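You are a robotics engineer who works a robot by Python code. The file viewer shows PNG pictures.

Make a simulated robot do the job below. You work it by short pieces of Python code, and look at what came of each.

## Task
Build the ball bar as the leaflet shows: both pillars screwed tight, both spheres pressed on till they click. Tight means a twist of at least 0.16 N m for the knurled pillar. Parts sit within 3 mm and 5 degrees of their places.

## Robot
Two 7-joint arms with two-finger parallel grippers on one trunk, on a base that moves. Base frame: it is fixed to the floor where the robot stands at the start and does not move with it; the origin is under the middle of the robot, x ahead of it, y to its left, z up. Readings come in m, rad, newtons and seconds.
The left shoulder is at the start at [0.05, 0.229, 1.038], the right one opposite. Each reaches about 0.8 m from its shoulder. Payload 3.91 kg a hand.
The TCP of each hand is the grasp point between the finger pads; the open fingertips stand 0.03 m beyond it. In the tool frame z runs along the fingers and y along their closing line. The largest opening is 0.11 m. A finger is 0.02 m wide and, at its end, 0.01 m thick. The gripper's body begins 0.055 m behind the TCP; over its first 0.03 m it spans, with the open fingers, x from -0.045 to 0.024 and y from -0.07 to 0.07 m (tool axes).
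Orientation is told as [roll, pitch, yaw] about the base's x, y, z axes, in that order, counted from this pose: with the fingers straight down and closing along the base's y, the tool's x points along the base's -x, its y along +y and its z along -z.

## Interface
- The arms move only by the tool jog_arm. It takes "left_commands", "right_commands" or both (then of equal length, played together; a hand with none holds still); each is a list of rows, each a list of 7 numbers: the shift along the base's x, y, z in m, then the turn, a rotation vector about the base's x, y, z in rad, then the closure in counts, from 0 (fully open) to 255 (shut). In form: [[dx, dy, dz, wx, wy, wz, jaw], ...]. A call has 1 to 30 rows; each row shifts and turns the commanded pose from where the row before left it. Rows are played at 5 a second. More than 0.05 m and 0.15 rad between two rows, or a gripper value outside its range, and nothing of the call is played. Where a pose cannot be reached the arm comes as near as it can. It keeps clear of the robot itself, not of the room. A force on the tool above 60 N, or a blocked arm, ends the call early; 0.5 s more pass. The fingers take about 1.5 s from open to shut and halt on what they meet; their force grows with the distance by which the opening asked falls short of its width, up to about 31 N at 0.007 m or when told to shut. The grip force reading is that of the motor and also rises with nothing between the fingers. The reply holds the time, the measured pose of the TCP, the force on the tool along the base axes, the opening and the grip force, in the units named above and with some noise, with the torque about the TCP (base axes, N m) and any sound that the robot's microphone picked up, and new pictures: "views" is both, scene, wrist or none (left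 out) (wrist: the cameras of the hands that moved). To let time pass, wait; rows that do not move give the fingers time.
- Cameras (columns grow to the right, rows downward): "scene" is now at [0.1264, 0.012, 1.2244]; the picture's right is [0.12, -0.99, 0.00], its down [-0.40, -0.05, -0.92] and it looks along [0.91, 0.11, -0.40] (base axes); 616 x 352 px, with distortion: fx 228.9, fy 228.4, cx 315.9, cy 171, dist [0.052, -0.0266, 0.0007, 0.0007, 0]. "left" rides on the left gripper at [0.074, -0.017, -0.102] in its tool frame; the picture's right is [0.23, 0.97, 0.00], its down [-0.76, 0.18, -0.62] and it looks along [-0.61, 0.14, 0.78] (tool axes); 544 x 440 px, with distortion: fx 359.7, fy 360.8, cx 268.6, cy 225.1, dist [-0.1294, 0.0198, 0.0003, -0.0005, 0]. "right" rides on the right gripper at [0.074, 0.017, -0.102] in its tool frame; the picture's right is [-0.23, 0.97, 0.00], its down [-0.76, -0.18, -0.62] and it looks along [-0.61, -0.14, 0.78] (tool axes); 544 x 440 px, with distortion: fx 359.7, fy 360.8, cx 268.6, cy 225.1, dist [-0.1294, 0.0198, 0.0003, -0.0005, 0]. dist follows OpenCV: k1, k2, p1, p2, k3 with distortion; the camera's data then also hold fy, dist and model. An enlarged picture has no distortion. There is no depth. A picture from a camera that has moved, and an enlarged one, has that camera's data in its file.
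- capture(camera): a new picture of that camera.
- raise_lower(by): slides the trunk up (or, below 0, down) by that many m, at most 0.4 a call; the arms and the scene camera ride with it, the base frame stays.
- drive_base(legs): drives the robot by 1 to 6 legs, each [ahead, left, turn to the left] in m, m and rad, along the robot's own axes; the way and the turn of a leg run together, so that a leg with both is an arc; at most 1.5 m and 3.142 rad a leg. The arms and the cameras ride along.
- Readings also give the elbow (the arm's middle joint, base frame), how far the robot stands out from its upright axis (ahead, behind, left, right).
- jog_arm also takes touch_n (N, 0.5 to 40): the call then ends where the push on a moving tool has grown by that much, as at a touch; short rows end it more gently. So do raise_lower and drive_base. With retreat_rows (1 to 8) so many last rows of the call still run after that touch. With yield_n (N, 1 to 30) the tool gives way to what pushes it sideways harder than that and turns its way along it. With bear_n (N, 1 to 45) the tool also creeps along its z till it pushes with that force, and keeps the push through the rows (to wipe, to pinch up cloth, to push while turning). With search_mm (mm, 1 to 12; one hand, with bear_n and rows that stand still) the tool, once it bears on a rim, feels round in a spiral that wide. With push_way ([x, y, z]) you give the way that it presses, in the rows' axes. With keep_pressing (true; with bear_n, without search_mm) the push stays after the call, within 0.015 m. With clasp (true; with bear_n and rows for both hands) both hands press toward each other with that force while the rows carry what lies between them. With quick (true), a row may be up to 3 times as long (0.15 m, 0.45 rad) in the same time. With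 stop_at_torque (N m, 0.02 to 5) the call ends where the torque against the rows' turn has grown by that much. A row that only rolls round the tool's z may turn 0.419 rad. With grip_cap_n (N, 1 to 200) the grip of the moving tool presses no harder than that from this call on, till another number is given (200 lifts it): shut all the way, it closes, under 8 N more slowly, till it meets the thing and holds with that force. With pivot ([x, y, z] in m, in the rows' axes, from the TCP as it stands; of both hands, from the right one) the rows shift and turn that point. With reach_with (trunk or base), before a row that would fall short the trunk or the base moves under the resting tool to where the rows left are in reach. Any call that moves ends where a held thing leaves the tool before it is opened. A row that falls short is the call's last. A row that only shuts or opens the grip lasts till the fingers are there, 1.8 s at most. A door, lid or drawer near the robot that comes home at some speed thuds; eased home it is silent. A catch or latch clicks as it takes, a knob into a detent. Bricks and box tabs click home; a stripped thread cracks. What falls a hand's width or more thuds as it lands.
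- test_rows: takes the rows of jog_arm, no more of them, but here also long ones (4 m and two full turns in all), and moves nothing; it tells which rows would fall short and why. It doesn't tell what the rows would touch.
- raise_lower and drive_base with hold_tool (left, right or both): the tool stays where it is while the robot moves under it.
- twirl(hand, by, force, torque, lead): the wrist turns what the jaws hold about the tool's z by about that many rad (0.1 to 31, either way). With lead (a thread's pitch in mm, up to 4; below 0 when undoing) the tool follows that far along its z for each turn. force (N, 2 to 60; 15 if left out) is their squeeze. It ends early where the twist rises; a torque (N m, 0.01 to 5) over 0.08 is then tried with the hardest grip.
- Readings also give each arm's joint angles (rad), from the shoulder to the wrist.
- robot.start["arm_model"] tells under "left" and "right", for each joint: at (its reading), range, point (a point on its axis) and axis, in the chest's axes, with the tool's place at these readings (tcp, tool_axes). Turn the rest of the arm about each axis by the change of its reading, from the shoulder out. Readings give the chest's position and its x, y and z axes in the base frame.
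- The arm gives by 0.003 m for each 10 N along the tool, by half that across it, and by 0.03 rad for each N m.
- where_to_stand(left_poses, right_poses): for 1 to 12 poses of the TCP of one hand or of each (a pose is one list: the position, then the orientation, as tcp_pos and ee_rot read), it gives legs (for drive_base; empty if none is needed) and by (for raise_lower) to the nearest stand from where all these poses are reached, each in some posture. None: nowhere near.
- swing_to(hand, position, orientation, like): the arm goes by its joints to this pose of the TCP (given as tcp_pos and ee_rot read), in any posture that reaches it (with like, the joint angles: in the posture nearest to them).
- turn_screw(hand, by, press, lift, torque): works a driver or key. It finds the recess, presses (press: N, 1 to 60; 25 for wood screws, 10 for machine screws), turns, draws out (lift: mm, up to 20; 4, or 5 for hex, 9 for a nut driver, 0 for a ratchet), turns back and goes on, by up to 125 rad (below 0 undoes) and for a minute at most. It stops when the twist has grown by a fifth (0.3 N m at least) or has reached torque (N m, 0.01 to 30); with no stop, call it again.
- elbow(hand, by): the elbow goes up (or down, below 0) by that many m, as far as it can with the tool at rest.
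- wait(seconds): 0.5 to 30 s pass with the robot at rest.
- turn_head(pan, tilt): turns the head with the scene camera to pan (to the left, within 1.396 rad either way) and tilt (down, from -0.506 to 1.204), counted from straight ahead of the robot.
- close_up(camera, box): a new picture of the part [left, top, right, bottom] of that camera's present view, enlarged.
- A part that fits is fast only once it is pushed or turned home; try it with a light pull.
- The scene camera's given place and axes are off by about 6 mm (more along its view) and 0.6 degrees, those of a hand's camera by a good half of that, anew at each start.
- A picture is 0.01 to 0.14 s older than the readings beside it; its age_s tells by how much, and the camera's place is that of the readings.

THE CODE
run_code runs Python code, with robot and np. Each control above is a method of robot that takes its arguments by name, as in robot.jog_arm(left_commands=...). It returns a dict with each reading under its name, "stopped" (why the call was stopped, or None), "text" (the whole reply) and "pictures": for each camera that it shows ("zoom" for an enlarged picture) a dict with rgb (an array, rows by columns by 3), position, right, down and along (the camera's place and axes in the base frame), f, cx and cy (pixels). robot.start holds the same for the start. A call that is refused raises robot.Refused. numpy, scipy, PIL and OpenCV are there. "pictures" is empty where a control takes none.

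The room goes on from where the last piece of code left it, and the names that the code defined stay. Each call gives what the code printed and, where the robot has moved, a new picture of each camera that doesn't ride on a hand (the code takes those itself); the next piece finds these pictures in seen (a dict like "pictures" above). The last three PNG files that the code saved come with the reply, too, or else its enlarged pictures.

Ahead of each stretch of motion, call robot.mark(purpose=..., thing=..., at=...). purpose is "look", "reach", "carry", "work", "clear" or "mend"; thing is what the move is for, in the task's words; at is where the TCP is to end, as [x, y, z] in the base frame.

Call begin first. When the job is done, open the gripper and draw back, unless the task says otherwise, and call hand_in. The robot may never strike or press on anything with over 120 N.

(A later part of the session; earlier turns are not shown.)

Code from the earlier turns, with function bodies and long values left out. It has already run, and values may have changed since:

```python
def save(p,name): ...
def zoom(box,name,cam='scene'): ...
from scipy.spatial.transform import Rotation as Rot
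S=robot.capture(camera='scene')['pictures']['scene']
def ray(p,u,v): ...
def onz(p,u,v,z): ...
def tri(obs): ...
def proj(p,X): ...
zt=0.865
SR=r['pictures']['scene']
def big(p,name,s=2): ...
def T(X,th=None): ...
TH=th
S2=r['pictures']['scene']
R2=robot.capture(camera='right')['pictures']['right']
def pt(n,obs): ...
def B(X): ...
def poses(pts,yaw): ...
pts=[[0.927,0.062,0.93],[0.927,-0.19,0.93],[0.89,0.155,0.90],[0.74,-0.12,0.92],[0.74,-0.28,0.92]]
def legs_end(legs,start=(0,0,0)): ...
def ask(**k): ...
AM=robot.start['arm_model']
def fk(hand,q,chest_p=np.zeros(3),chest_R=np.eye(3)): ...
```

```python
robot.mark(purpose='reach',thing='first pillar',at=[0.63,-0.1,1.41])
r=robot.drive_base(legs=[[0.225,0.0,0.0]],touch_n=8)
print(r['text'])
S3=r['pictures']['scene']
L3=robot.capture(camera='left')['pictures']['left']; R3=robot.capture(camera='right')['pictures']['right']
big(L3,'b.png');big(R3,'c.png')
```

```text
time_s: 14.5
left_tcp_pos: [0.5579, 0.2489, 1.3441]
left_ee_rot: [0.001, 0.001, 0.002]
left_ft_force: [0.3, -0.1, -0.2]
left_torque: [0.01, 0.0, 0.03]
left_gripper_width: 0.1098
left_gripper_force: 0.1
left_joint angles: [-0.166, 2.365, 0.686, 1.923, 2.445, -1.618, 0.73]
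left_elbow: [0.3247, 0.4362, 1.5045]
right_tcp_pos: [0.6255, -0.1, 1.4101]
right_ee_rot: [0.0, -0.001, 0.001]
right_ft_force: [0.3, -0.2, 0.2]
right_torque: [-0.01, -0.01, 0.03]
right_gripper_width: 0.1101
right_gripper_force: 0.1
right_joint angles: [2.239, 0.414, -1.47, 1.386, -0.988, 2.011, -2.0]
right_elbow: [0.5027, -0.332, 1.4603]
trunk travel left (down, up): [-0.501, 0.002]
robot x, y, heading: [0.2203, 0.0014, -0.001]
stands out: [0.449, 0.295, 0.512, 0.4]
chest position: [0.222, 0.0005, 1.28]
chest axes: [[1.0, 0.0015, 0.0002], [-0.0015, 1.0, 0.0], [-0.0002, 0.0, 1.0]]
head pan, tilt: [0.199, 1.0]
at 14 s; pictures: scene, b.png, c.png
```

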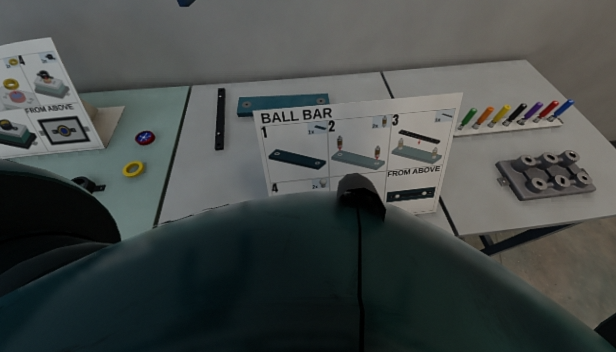

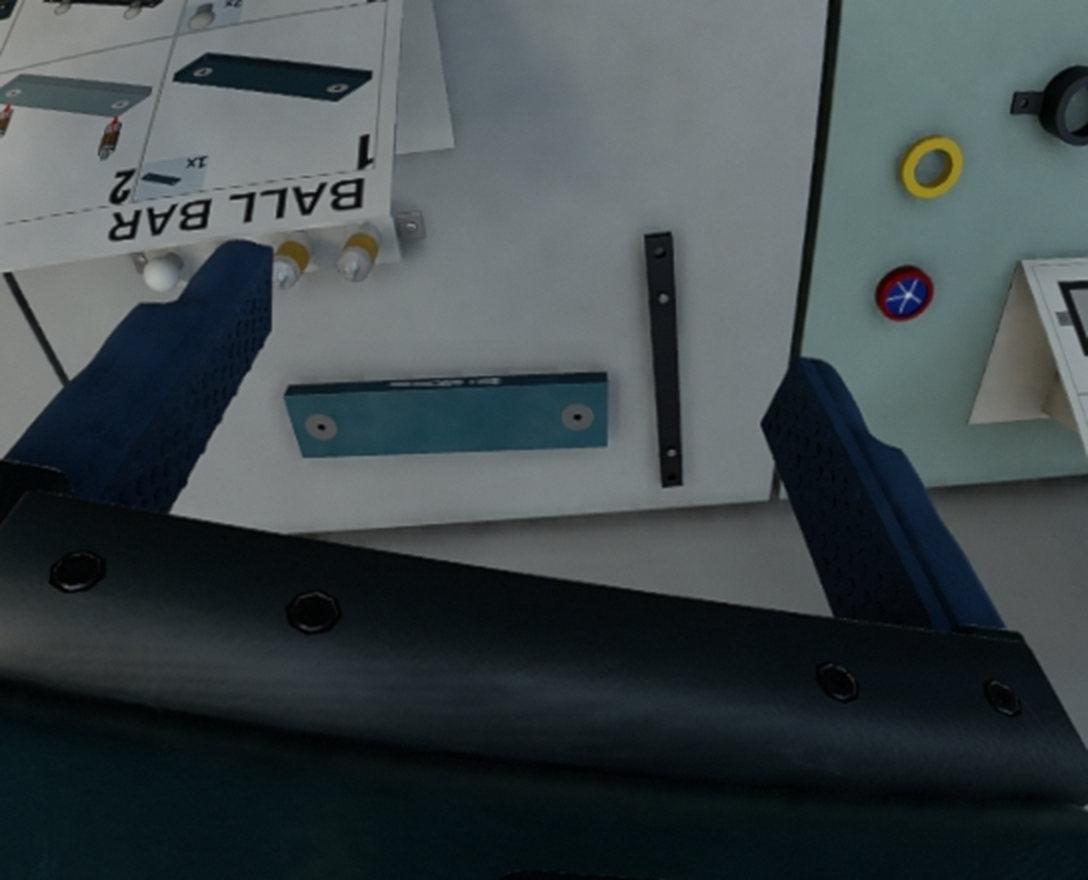

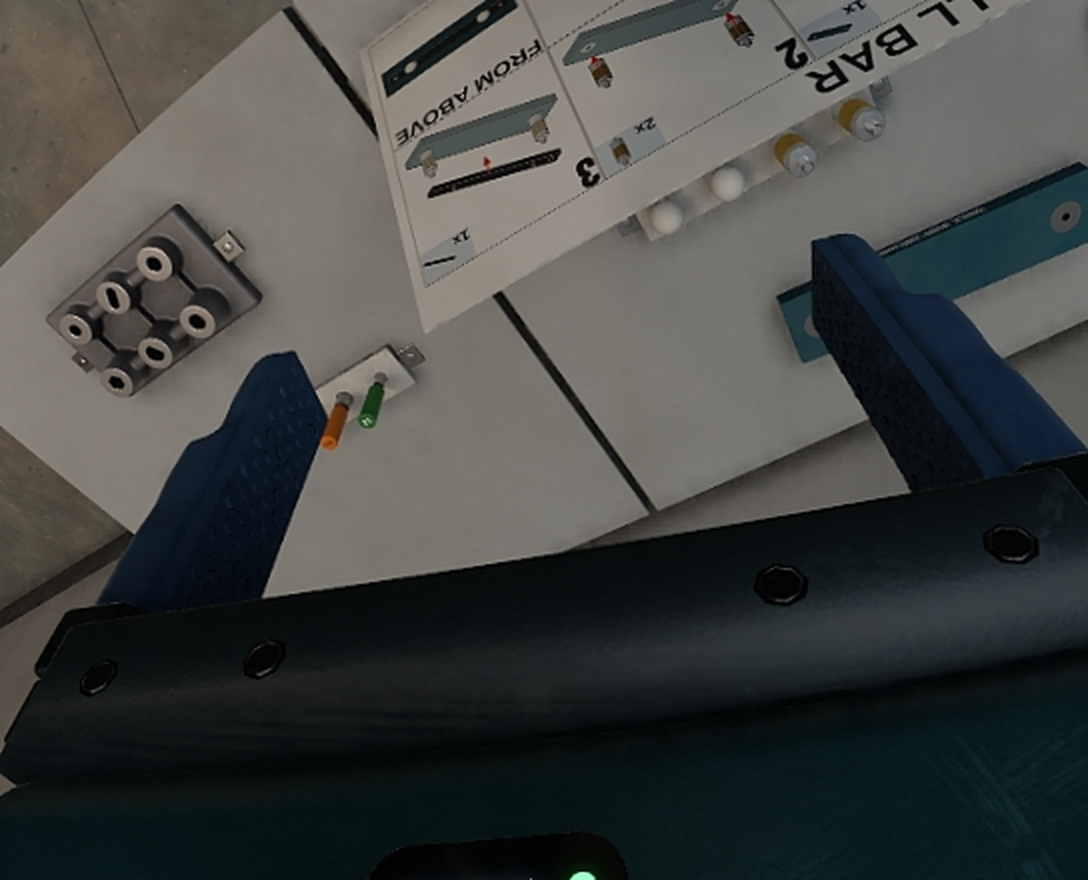

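```python
def zb(box,name,cam,s=2):
    p=robot.close_up(camera=cam,box=[int(round(b)) for b in box])['pictures']['zoom']
    if name: big(p,name,s)
    return p
ZL_rack=zb([120,90,220,170],'a.png','left')
ZR_pil=zb([370,25,460,98],'b.png','right')
ZR_sph=zb([300,65,390,138],'c.png','right')
for p in (ZL_rack,ZR_pil): print({k:v for k,v in p.items() if k!='rgb'},p['rgb'].shape)
```

```text
{'position': array([0.4822, 0.2307, 1.4461]), 'right': array([-0.229 ,  0.9734,  0.0001]), 'down': array([0.7607, 0.1789, 0.624 ]), 'along': array([ 0.6074,  0.143 , -0.7815]), 'f': 1844.7, 'cx': 794.5, 'cy': 722.6, 'age_s': 0.033} (442, 544, 3)
{'position': array([ 0.5516, -0.0836,  1.5133]), 'right': array([ 0.226 ,  0.9742, -0.0004]), 'down': array([ 0.7621, -0.1766,  0.6229]), 'along': array([ 0.6067, -0.141 , -0.7823]), 'f': 1823.8, 'cx': -521.4, 'cy': 1102.0, 'age_s': 0.02} (442, 544, 3)
at 14 s; pictures: a.png, b.png, c.png
```

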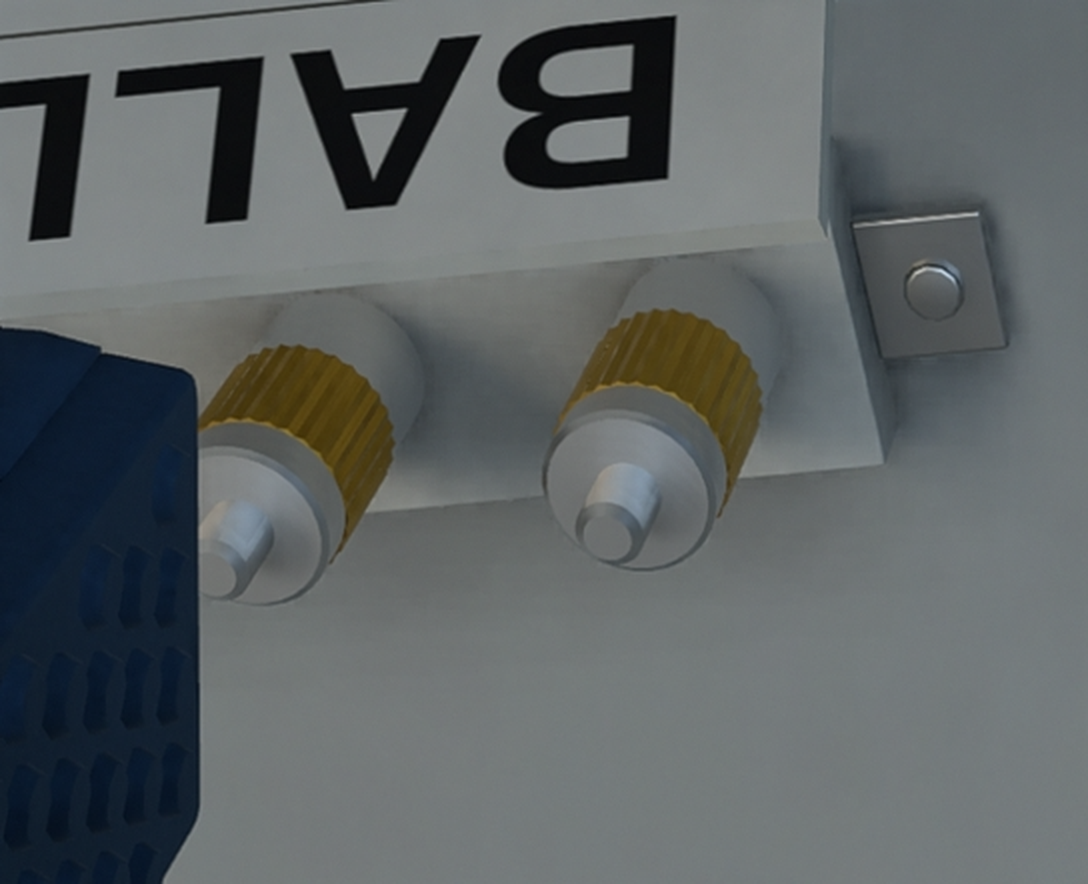

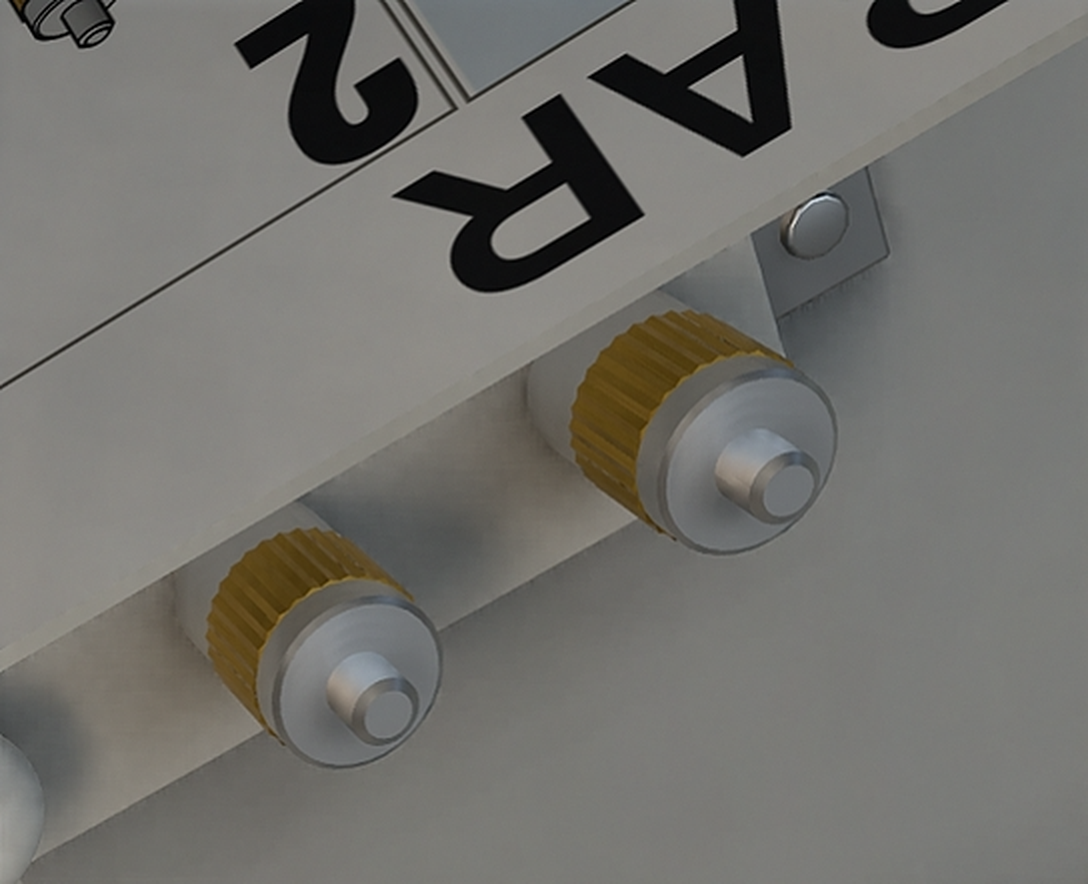

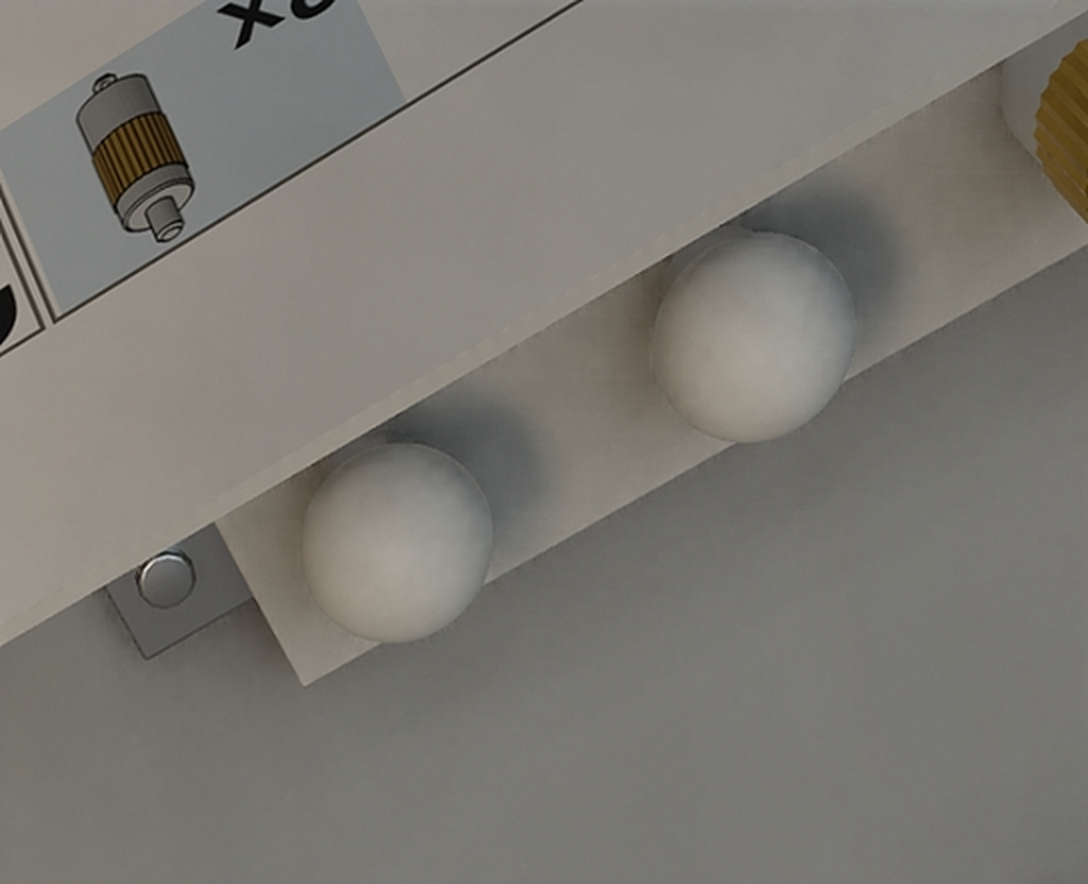

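```python
ZL_bar=zb([250,105,430,251],'a.png','left')
ZL_h2=zb([60,110,220,240],'b.png','left')
ZR_h1=zb([454,70,544,143],'c.png','right')
ZL_barA=zb([285,100,375,173],None,'left');ZL_barB=zb([270,180,360,253],None,'left')
ZS_base=zb([205,80,340,157],None,'scene')
```

```text
at 14 s; pictures: a.png, b.png, c.png
```

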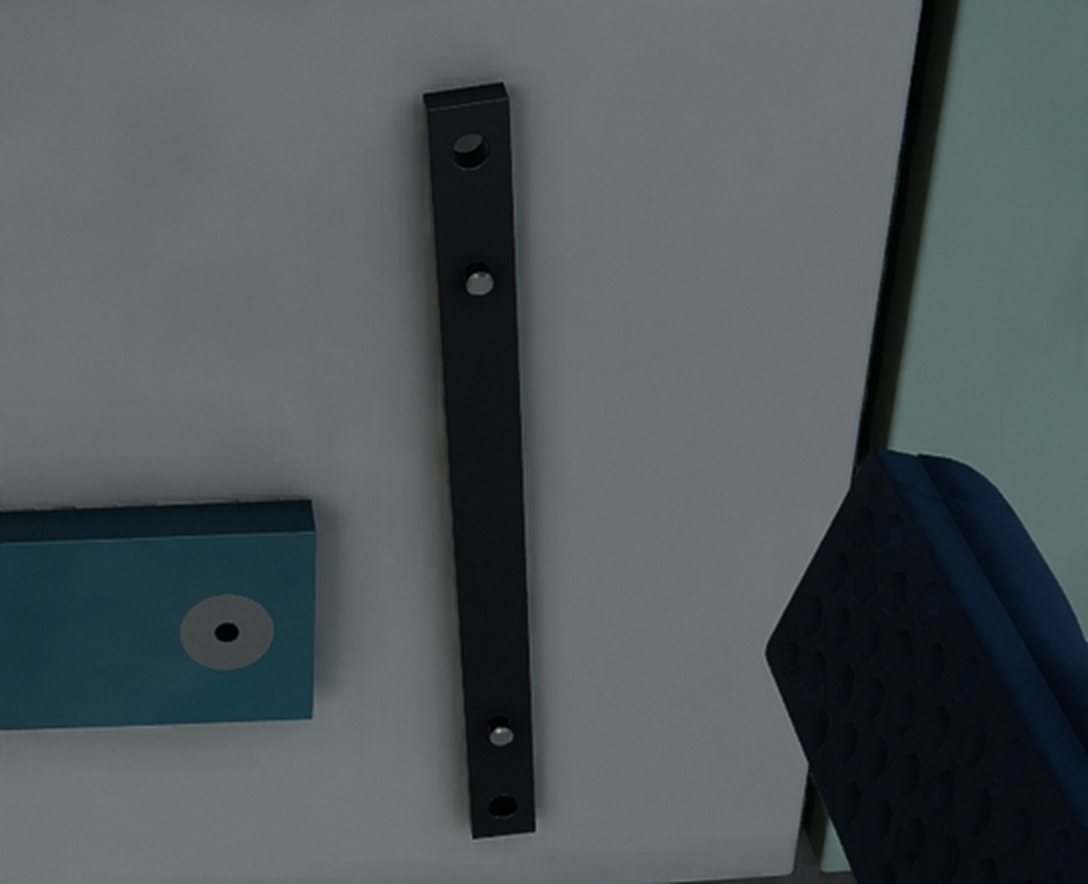

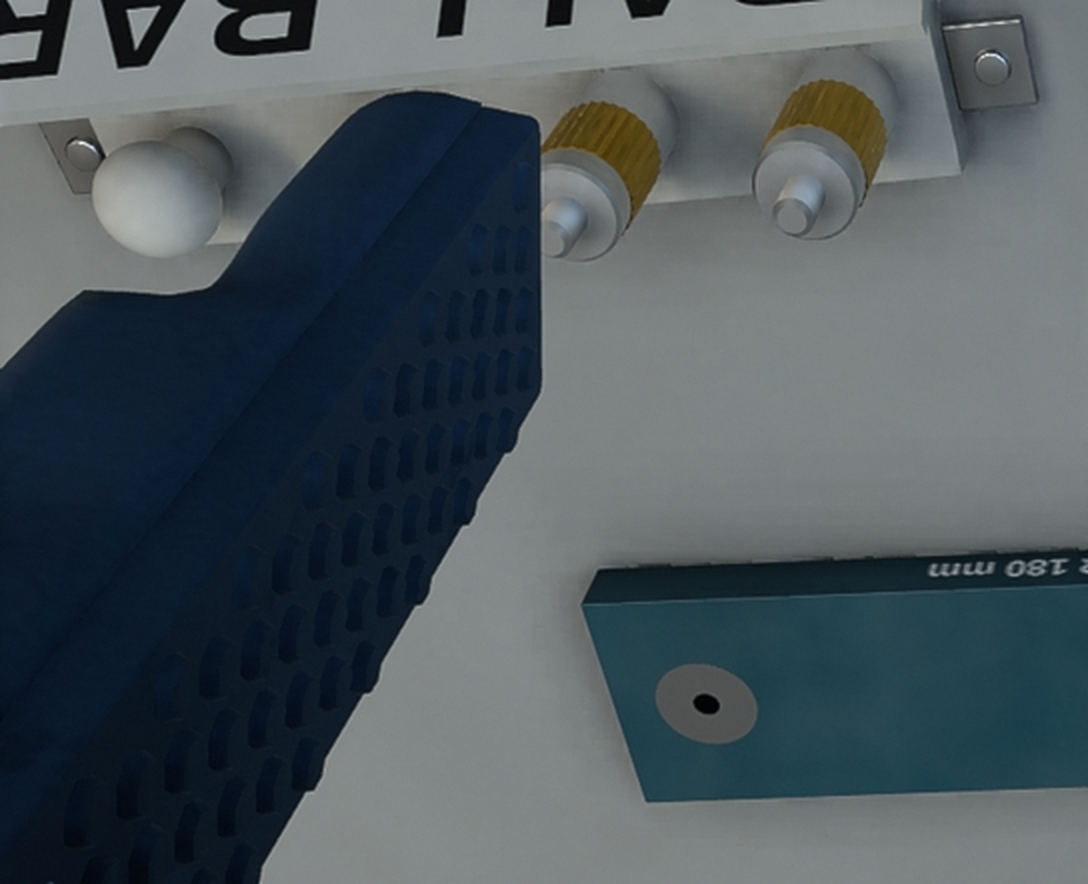

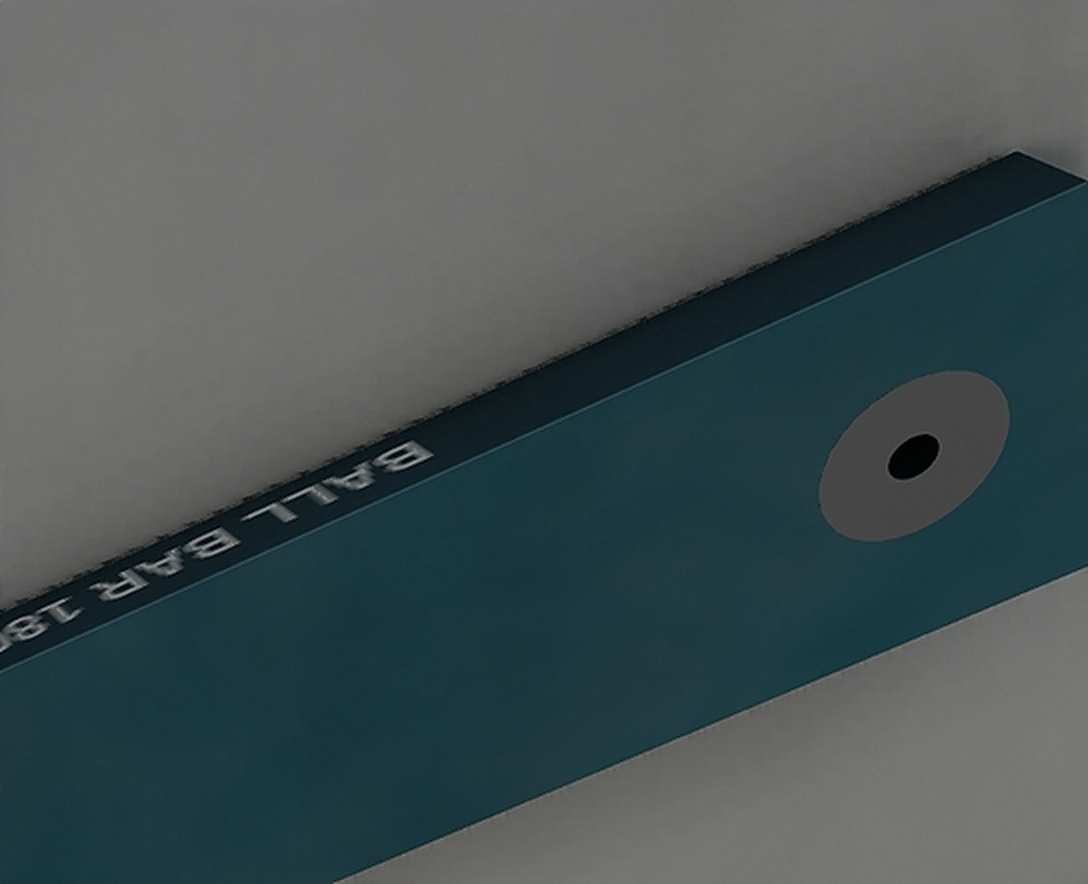

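```python
def h(p,U,V): return (p,U/2,V/2)
P1=pt('pillar1 top',[h(ZL_rack,607,539),h(ZR_pil,787,491)])
P2=pt('pillar2 top',[h(ZL_rack,212,574),h(ZR_pil,388,714)])
pt('pillar1 shoulder',[h(ZL_rack,630,493),h(ZR_pil,750,464)])
pt('bolt L',[h(ZL_rack,933,291),h(ZR_pil,817,226)])
pt('bolt R',[h(ZL_h2,82,154),h(ZR_sph,166,580)])
SP2=pt('sphere2',[h(ZL_h2,157,198),h(ZR_sph,398,542)])
SP1=onz(*h(ZR_sph,753,336),SP2[2]);print('sphere1',T(SP1))
H1=pt('hole1',[h(ZL_bar,227,632),h(ZR_h1,913,457)])
pt('base corner top',[h(ZL_bar,316,531),h(ZR_h1,1087,181)])
pt('base corner bot',[h(ZL_bar,312,500),h(ZR_h1,1017,151)])
H2=onz(*h(ZL_h2,706,704),H1[2]);print('hole2',T(H2),np.linalg.norm(H1-H2))
for z in (0.87,0.875,0.88):
    a=onz(*h(ZL_bar,471,152),z);b=onz(*h(ZL_bar,503,806),z);print('bar holes',T(a),T(b),np.linalg.norm(a-b))
    a=onz(*h(ZL_bar,480,283),z+.01);b=onz(*h(ZL_bar,501,736),z+.01);print('bar studs',T(a),T(b),np.linalg.norm(a-b))
    print('w',np.linalg.norm(onz(*h(ZL_bar,427,109),z)-onz(*h(ZL_bar,509,97),z)),'hole d',np.linalg.norm(onz(*h(ZL_bar,453,152),z)-onz(*h(ZL_bar,489,152),z)))
print('pillar d',np.linalg.norm(onz(*h(ZL_rack,543,480),P1[2]-.015)-onz(*h(ZL_rack,717,495),P1[2]-.015)))
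print('pin d',np.linalg.norm(onz(*h(ZL_rack,576,532),P1[2]-.003)-onz(*h(ZL_rack,644,536),P1[2]-.003)))
o=ZR_sph['position'];print('sphere d',np.arccos(ray(*h(ZR_sph,303,550))[1]@ray(*h(ZR_sph,494,535))[1])*np.linalg.norm(SP2-o))
pt('leaf tr',[(S3,462,93),h(R3,425,331),(R2,255,279)])
pt('leaf tl',[(S3,253.5,111),h(ZL_rack,818,222)])
```

```text
pillar1 top [ 0.7498 -0.1028  0.9423] [0.0011 0.0011]
pillar2 top [ 0.7497 -0.1621  0.9422] [0.0012 0.0012]
pillar1 shoulder [ 0.7497 -0.1024  0.9272] [0.0013 0.0013]
bolt L [ 0.7491 -0.0659  0.8592] [0.0016 0.0016]
bolt R [ 0.7487 -0.3171  0.8597] [0.0019 0.0019]
sphere2 [ 0.7489 -0.2804  0.8949] [0.0017 0.0017]
sphere1 [ 0.7503 -0.2213  0.8949]
hole1 [0.9497 0.0621 0.8754] [0.0019 0.0019]
base corner top [0.9119 0.0934 0.8752] [0.0018 0.0018]
base corner bot [0.912  0.0936 0.8561] [0.0016 0.0016]
hole2 [ 0.9343 -0.1941  0.8754] 0.25660755897300785
bar holes [0.7868 0.143  0.87  ] [1.0392 0.1571 0.87  ] 0.2527489962072393
bar studs [0.8236 0.1447 0.88  ] [0.9979 0.1542 0.88  ] 0.17453746517429608
w 0.023266420585821138 hole d 0.010420008566322057
bar holes [0.7846 0.1423 0.875 ] [1.0348 0.1563 0.875 ] 0.2505553753410073
bar studs [0.821  0.1439 0.885 ] [0.9938 0.1534 0.885 ] 0.17299588713884037
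w 0.023064490186708045 hole d 0.010329572803726
bar holes [0.7824 0.1416 0.88  ] [1.0303 0.1555 0.88  ] 0.2483617544747755
bar studs [0.8185 0.1432 0.89  ] [0.9897 0.1526 0.89  ] 0.1714543091033845
w 0.022862559787594848 hole d 0.010239137041129914
pillar d 0.025657752428769103
pin d 0.009899260086194496
sphere d 0.029288081734107817
leaf tr [ 0.6534 -0.4376  1.1015] [0.0067 0.0035 0.0034]
leaf tl [ 0.6443 -0.0177  1.1187] [0.0002 0.0002]
at 14 s; pictures: none, as the robot has not moved
```

```python
robot.mark(purpose='reach',thing='first pillar',at=[0.32,0.405,1.41])
r=robot.drive_base(legs=[[0.0,0.0,1.571]])
print(r['stopped'])
r=robot.turn_head(pan=-1.1,tilt=0.4)
print(r['text'])
S4=r['pictures']['scene']; big(S4,'a.png')
R4=robot.capture(camera='right')['pictures']['right']; save(R4,'b.png')
last=r
```

```text
None
time_s: 20.4
left_tcp_pos: [-0.0242, 0.336, 1.345]
left_ee_rot: [0.001, -0.001, 1.565]
left_ft_force: [-0.7, 0.0, -0.3]
left_torque: [-0.01, 0.02, 0.01]
left_gripper_width: 0.1098
left_gripper_force: 0.1
left_joint angles: [-0.166, 2.365, 0.686, 1.923, 2.445, -1.618, 0.73]
left_elbow: [-0.214, 0.1065, 1.5065]
right_tcp_pos: [0.3248, 0.4041, 1.4119]
right_ee_rot: [0.0, -0.002, 1.565]
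right_ft_force: [0.6, 0.1, 0.7]
right_torque: [0.02, 0.03, 0.01]
right_gripper_width: 0.1101
right_gripper_force: 0.0
right_joint angles: [2.239, 0.414, -1.47, 1.386, -0.988, 2.011, -2.0]
right_elbow: [0.5567, 0.2771, 1.4624]
trunk travel left (down, up): [-0.501, 0.002]
robot x, y, heading: [0.2225, -0.0005, 1.567]
stands out: [0.449, 0.295, 0.512, 0.4]
chest position: [0.2221, 0.0005, 1.28]
chest axes: [[0.0053, 1.0, 0.0], [-1.0, 0.0053, 0.0], [0.0, 0.0, 1.0]]
head pan, tilt: [-1.098, 0.4]
at 20 s; pictures: scene, a.png, b.png
```

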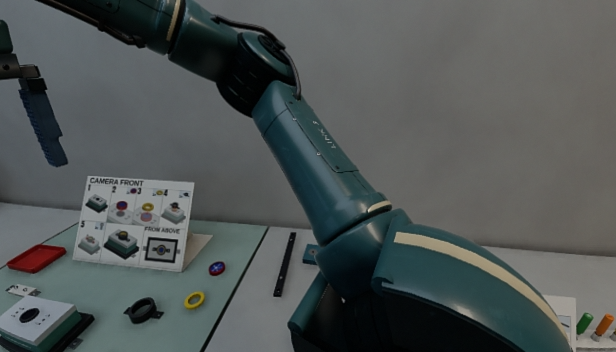

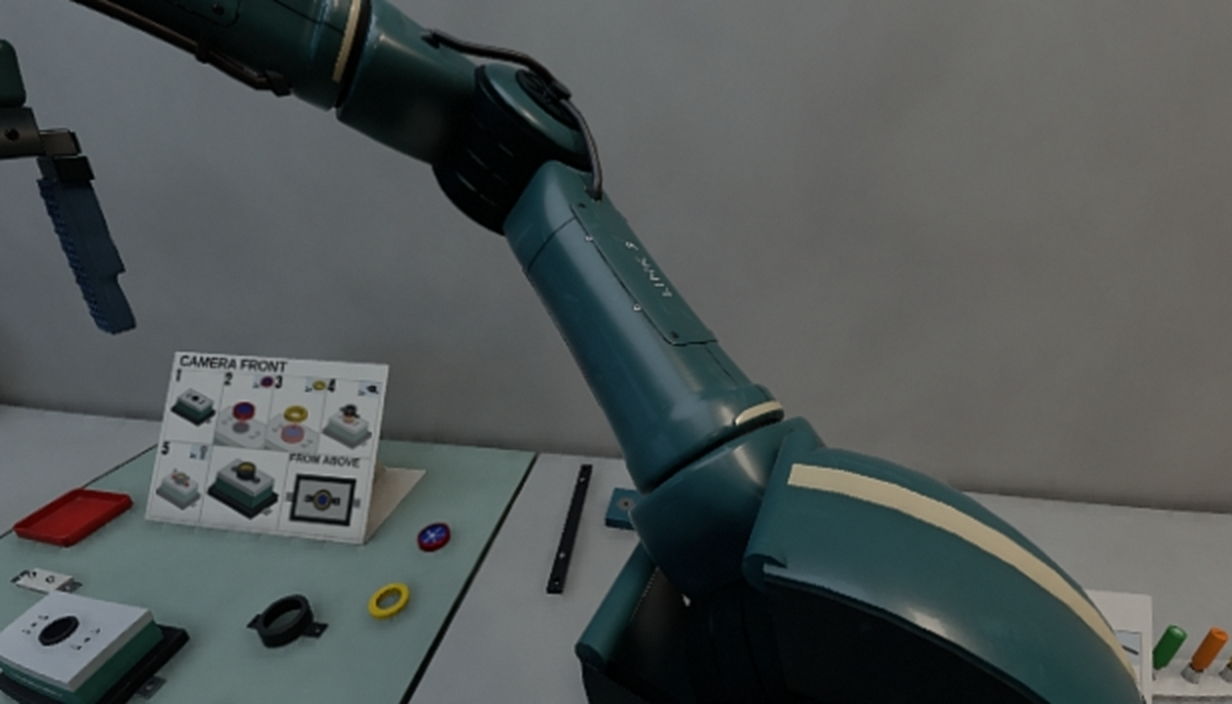

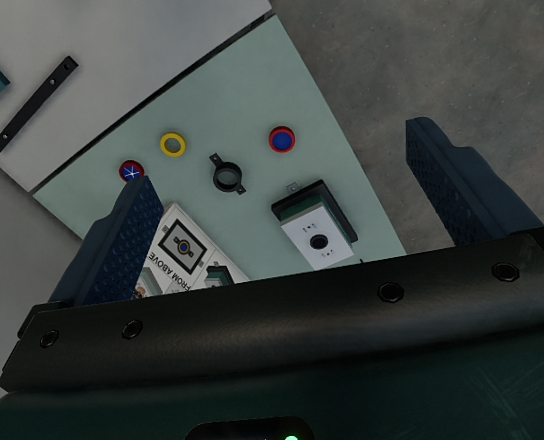

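```python
from scipy.optimize import least_squares
R0=np.diag([-1.,1,-1])
def Rtool(rpy): return Rot.from_euler('xyz',rpy).as_matrix()@R0
def chest(r): return np.array(r['chest position']),np.array(r['chest axes']).T
cp,cR=chest(last)
q=np.array(last['right_joint angles'])
t_,R_,pts_,_=fk('right',q,cp,cR); print(t_,last['right_tcp_pos'],T(pts_[1]))
rng=np.array(AM['right']['range'])
def swivel(pts):
    s,e,w=pts[1],pts[3],pts[5]; n=(w-s)/np.linalg.norm(w-s)
    up=np.array([0,0,1.])-n[2]*n; up/=np.linalg.norm(up); lf=np.cross(up,n)
    return np.arctan2((e-s)@lf,(e-s)@up)
def ik(p,Rt,sw,q0,hand='right'):
    rg=np.array(AM[hand]['range'])
    def f(q):
        t,R,pts,_=fk(hand,q,cp,cR)
        return np.r_[(t-p)*3,Rot.from_matrix(R@Rt.T).as_rotvec(),0.3*(swivel(pts)-sw)]
    s=least_squares(f,np.clip(q0,rg[:,0]+.01,rg[:,1]-.01),bounds=(rg[:,0],rg[:,1]))
    return s.x,np.linalg.norm(s.fun)
leafpts=np.array([B([0.495+(0.65-0.495)*a,y,0.855+(1.118-0.855)*a]) for a in np.linspace(0,1,20) for y in np.linspace(-0.44,-0.015,40)])
def segd(a,b,P=leafpts):
    t=np.clip((P-a)@(b-a)/((b-a)@(b-a)),0,1); return np.linalg.norm(P-a-t[:,None]*(b-a),axis=1).min()
def clear(q):
    t,R,pts,_=fk('right',q,cp,cR)
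    return np.round([segd(pts[1],pts[3]),segd(pts[3],pts[5]),segd(pts[5],t)],3)
print('swivel now',swivel(pts_))
key=dict(p1=[.752,-.102,.915],s2=[.751,-.283,.90],h1=[.955,.063,.92],h2=[.939,-.197,.92],bar=[.918,.151,.882],mid=[.947,-.067,.95])
for n,p in key.items():
    qq=q.copy()
    for sw in (0.9,0.6,0.3,0,-0.3,-0.6,-0.9):
        best=None
        for q0 in (qq,q,np.array([1.5,1,-.7,1,0,1,0]),np.array([2.9,1.2,-1.5,1,0,1,0])):
            x,e=ik(B(p),Rtool([0,0,TH+np.pi/2]),sw,q0)
            if best is None or e<best[1]-1e-4: best=(x,e)
        qq,e=best
        print(n,sw,np.round(qq,2),round(e,3),clear(qq))
```

```text
[0.3246 0.4047 1.41  ] [0.3248, 0.4041, 1.4119] [ 0.4431 -0.099   1.28  ]
swivel now -1.435909110486157
p1 0.9 [1.78 0.51 2.27 2.03 1.79 0.77 0.24] 0.0 [0.2   0.093 0.103]
p1 0.6 [2.01 0.67 2.31 2.03 1.7  0.52 0.17] 0.0 [0.218 0.099 0.103]
p1 0.3 [2.27 0.84 2.3  2.03 1.59 0.26 0.12] 0.0 [0.229 0.1   0.103]
p1 0 [2.59 1.   2.2  2.03 0.01 0.01 1.55] 0.0 [0.231 0.101 0.103]
p1 -0.3 [-0.1   2.01 -1.17  2.03 -1.59  0.26  3.  ] 0.0 [0.229 0.1   0.103]
p1 -0.6 [ 0.52  1.96 -1.57  2.03 -1.7   0.52  2.95] 0.0 [0.219 0.098 0.103]
p1 -0.9 [ 1.13  2.02 -1.97  2.03 -1.79  0.77  2.88] 0.0 [0.196 0.093 0.103]
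s2 0.9 [ 1.87  1.1   2.1   1.82  1.64  0.77 -0.1 ] 0.0 [0.179 0.101 0.105]
s2 0.6 [ 2.39  1.19  1.82  1.82  1.45  0.53 -0.09] 0.0 [0.204 0.1   0.105]
s2 0.3 [-0.11  1.94 -1.73  1.82  1.11  0.3   0.08] 0.0 [0.219 0.098 0.105]
s2 0 [ 0.44  2.02 -2.06  1.82  0.    0.15  1.03] 0.0 [0.229 0.094 0.105]
s2 -0.3 [ 0.85  2.15 -2.22  1.82 -1.11  0.3   1.98] 0.0 [0.232 0.087 0.105]
s2 -0.6 [ 1.15  2.3  -2.27  1.82 -1.45  0.53  2.15] 0.0 [0.228 0.076 0.105]
s2 -0.9 [ 1.4   2.45 -2.26  1.82 -1.64  0.77  2.16] 0.0 [0.206 0.059 0.105]
h1 0.9 [-1.15  2.45 -0.64  1.26  0.58  0.69  1.5 ] 0.221 [0.214 0.22  0.279]
h1 0.6 [-1.15  2.39 -0.55  1.21  0.41  0.67  1.61] 0.159 [0.21  0.218 0.284]
h1 0.3 [-1.15  2.31 -0.44  1.15  0.19  0.68  1.75] 0.106 [0.204 0.217 0.291]
h1 0 [-1.15  2.21 -0.27  1.1  -0.1   0.7   1.92] 0.068 [0.198 0.214 0.297]
h1 -0.3 [-1.15  2.09 -0.07  1.06 -0.44  0.75  2.1 ] 0.05 [0.19  0.212 0.3  ]
h1 -0.6 [ 1.65  1.2  -2.57  0.87 -0.84  0.95  2.22] 0.032 [0.157 0.185 0.321]
h1 -0.9 [ 1.54  1.28 -2.27  0.93 -1.09  1.    2.32] 0.0 [0.151 0.179 0.315]
h2 0.9 [-1.15  2.08 -0.96  1.24 -2.24 -0.78 -2.29] 0.099 [0.19  0.211 0.279]
h2 0.6 [-1.15  2.03 -0.9   1.18 -2.36 -0.77 -2.2 ] 0.022 [0.187 0.209 0.286]
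h2 0.3 [-0.93  1.94 -0.9   1.15 -2.69 -0.7  -2.02] 0.0 [0.192 0.213 0.289]
h2 0 [-0.51  1.85 -1.04  1.15  0.    0.66  1.38] 0.0 [0.197 0.213 0.289]
h2 -0.3 [ 0.11  1.79 -1.39  1.15 -0.45  0.7   1.63] 0.0 [0.194 0.205 0.289]
h2 -0.6 [ 0.85  1.8  -1.86  1.15 -0.84  0.8   1.83] 0.0 [0.184 0.188 0.289]
h2 -0.9 [ 1.41  1.87 -2.15  1.15 -1.17  0.94  1.94] 0.0 [0.163 0.163 0.289]
bar 0.9 [ 1.12  0.75 -2.57  0.15 -0.25  1.14  2.04] 0.37 [0.068 0.081 0.35 ]
bar 0.6 [ 1.13  0.74 -2.57  0.15 -0.27  1.15  2.05] 0.285 [0.07  0.083 0.351]
bar 0.3 [ 1.15  0.74 -2.57  0.15 -0.28  1.16  2.06] 0.204 [0.073 0.085 0.352]
bar 0 [ 1.16  0.74 -2.57  0.15 -0.3   1.17  2.07] 0.132 [0.075 0.087 0.353]
bar -0.3 [ 1.43  0.91 -2.57  0.66 -0.6   0.93  2.25] 0.073 [0.129 0.145 0.332]
bar -0.6 [ 1.52  0.97 -2.54  0.82 -0.76  0.87  2.36] 0.0 [0.143 0.16  0.319]
bar -0.9 [ 1.35  1.06 -2.13  0.82 -1.09  0.97  2.45] 0.0 [0.129 0.148 0.319]
mid 0.9 [-1.15  2.35 -0.89  1.31 -2.29 -0.79 -2.02] 0.11 [0.209 0.222 0.286]
mid 0.6 [-1.15  2.3  -0.83  1.25 -2.41 -0.78 -1.94] 0.034 [0.205 0.222 0.293]
mid 0.3 [-1.05  2.21 -0.73  1.21 -2.7  -0.72 -1.77] 0.0 [0.207 0.228 0.297]
mid 0 [-0.85  2.08 -0.65  1.21  0.    0.68  1.63] 0.0 [0.21  0.233 0.297]
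mid -0.3 [-0.62  1.94 -0.61  1.21 -0.45  0.72  1.9 ] 0.0 [0.206 0.23  0.297]
mid -0.6 [-0.28  1.81 -0.69  1.21 -0.83  0.82  2.1 ] 0.0 [0.196 0.219 0.297]
mid -0.9 [ 0.49  1.7  -1.2   1.21 -1.15  0.97  2.22] 0.0 [0.178 0.198 0.297]
at 20 s; pictures: none, as the robot has not moved
```

```python
YG=TH-np.pi/2
qt,e=ik(B([.775,-.102,1.10]),Rtool([0,0,YG]),-0.9,np.array([1.13,2.02,-1.97,2.03,-1.79,0.77,-0.26]));print(qt,e)
for sw in (-0.6,-0.9,-1.2,-1.5):
    for z in (1.15,1.10,1.0,0.92):
        x,e=ik(B([.76,-.102,z]),Rtool([0,0,YG]),sw,qt);print(sw,z,np.round(x,2),round(e,3),clear(x),T(fk('right',x,cp,cR)[2][3]))
for a in np.linspace(0,1,11):
    x=q+(qt-q)*a; t_,R_,pts_,_=fk('right',x,cp,cR); print(round(a,1),T(t_),T(R_[:,2]),T(pts_[3]),clear(x))
p0=np.array(last['right_tcp_pos']);p1=B([.775,-.102,1.10])
rows=[list((p1-p0)/20)+[0,0,(YG-1.565)/20,100] for i in range(20)]
print(robot.test_rows(right_commands=rows))
# hand width from first scene picture
def onx(p,u,v,x):
    o,w=ray(p,u,v); return o+w*(x-o[0])/w[0]
for U,V in [(781,143),(1035,140),(790,65),(1054,45),(846,10),(995,10)]:
    print(onx(S,U/2,V/2,0.4043-0.024)-np.array([0.4043,-0.0995,1.1676]))
Z4_bar=zb([0,45,110,134],'a.png','right')
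Z4_f1=zb([70,160,180,249],'b.png','right')
Z4_f2=zb([385,105,495,194],'c.png','right')
```

```text
[ 0.7192  2.3906 -1.2641  2.1247 -1.1885  1.0044 -0.6143] 1.0421294397031565e-15
-0.6 1.15 [ 0.48  2.57 -1.13  2.14 -0.9   0.93 -0.78] 0.037 [0.263 0.246 0.118] [ 0.5814 -0.2619  1.5055]
-0.6 1.1 [ 0.41  2.5  -1.21  2.18 -0.97  0.75 -0.74] 0.0 [0.263 0.204 0.11 ] [ 0.6029 -0.248   1.5008]
-0.6 1.0 [ 0.42  2.21 -1.37  2.13 -1.35  0.59 -0.46] 0.0 [0.251 0.131 0.11 ] [ 0.6671 -0.2465  1.4368]
-0.6 0.92 [ 0.5   1.97 -1.55  2.02 -1.63  0.52 -0.25] 0.0 [0.221 0.106 0.11 ] [ 0.7041 -0.241   1.3707]
-0.9 1.15 [ 0.7   2.52 -1.14  2.16 -1.05  1.09 -0.67] 0.0 [0.263 0.248 0.115] [ 0.5789 -0.3036  1.4703]
-0.9 1.1 [ 0.73  2.42 -1.27  2.18 -1.21  0.99 -0.58] 0.0 [0.261 0.204 0.11 ] [ 0.6041 -0.3052  1.4476]
-0.9 1.0 [ 0.86  2.19 -1.58  2.13 -1.53  0.85 -0.41] 0.0 [0.238 0.131 0.11 ] [ 0.6522 -0.3026  1.3864]
-0.9 0.92 [ 1.1   2.02 -1.93  2.02 -1.75  0.78 -0.3 ] 0.0 [0.199 0.1   0.11 ] [ 0.6798 -0.2948  1.3264]
-1.2 1.15 [ 1.    2.42 -1.19  2.16 -1.23  1.33 -0.55] 0.0 [0.257 0.247 0.115] [ 0.591  -0.3423  1.4042]
-1.2 1.1 [ 1.08  2.35 -1.37  2.18 -1.37  1.25 -0.5 ] 0.0 [0.246 0.204 0.11 ] [ 0.6058 -0.344   1.3799]
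-1.2 1.0 [ 1.3   2.22 -1.78  2.13 -1.66  1.12 -0.41] 0.0 [0.203 0.129 0.11 ] [ 0.6336 -0.3407  1.3222]
-1.2 0.92 [ 1.56  2.14 -2.17  2.02 -1.86  1.03 -0.37] 0.0 [0.152 0.086 0.11 ] [ 0.6491 -0.3313  1.2699]
-1.5 1.15 [ 1.35  2.33 -1.28  2.16 -1.37  1.59 -0.48] 0.0 [0.216 0.214 0.115] [ 0.6049 -0.3595  1.3298]
-1.5 1.1 [ 1.46  2.31 -1.49  2.18 -1.51  1.52 -0.46] 0.0 [0.19  0.181 0.11 ] [ 0.6081 -0.3612  1.3038]
-1.5 1.0 [ 1.69  2.29 -1.94  2.14 -1.79  1.38 -0.46] 0.0 [0.137 0.108 0.11 ] [ 0.6129 -0.3574  1.25  ]
-1.5 0.92 [ 1.9   2.29 -2.27  2.02 -1.97  1.27 -0.47] 0.0 [0.095 0.054 0.11 ] [ 0.6149 -0.3471  1.2064]
0.0 [0.4378 0.2783 1.41  ] [ 0.     -0.0011 -1.    ] [0.6184 0.0814 1.4624] [0.261 0.359 0.465]
0.1 [0.494  0.29   1.3618] [-0.1752 -0.0064 -0.9845] [0.6711 0.0648 1.413 ] [0.244 0.306 0.42 ]
0.2 [0.5474 0.2884 1.3071] [-0.3148  0.0128 -0.9491] [0.7117 0.0325 1.3639] [0.216 0.258 0.372]
0.3 [0.5967 0.2722 1.2499] [-0.4105  0.0531 -0.9103] [ 0.7389 -0.0136  1.3216] [0.189 0.222 0.321]
0.4 [0.6409 0.2415 1.1947] [-0.459   0.105  -0.8822] [ 0.7522 -0.0697  1.2914] [0.17  0.201 0.268]
0.5 [0.6791 0.1973 1.1458] [-0.461   0.1552 -0.8737] [ 0.7521 -0.1306  1.2775] [0.16  0.189 0.216]
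0.6 [0.711  0.1422 1.1072] [-0.4213  0.1894 -0.8869] [ 0.7401 -0.1901  1.2818] [0.163 0.187 0.168]
0.7 [0.7362 0.0799 1.0821] [-0.3469  0.1953 -0.9173] [ 0.7179 -0.2419  1.3041] [0.179 0.195 0.131]
0.8 [0.755  0.0151 1.0725] [-0.2463  0.1655 -0.955 ] [ 0.6877 -0.2803  1.3418] [0.208 0.2   0.116]
0.9 [ 0.7677 -0.0472  1.0789] [-0.128   0.0986 -0.9869] [ 0.6515 -0.301   1.3906] [0.24  0.205 0.122]
1.0 [ 0.775 -0.102  1.1  ] [-0.  0. -1.] [ 0.6116 -0.3015  1.4447] [0.26  0.213 0.125]
{'stopped': None, 'text': 'every row is in reach', 'every row is in reach': '', 'pictures': {}}
[-0.024   0.0695  0.0559]
[-0.024  -0.042   0.0562]
[-0.024   0.0699  0.0884]
[-0.024  -0.0379  0.0936]
[-0.024   0.0493  0.1083]
[-0.024  -0.0109  0.1066]
at 20 s; pictures: scene, a.png, b.png, c.png
```

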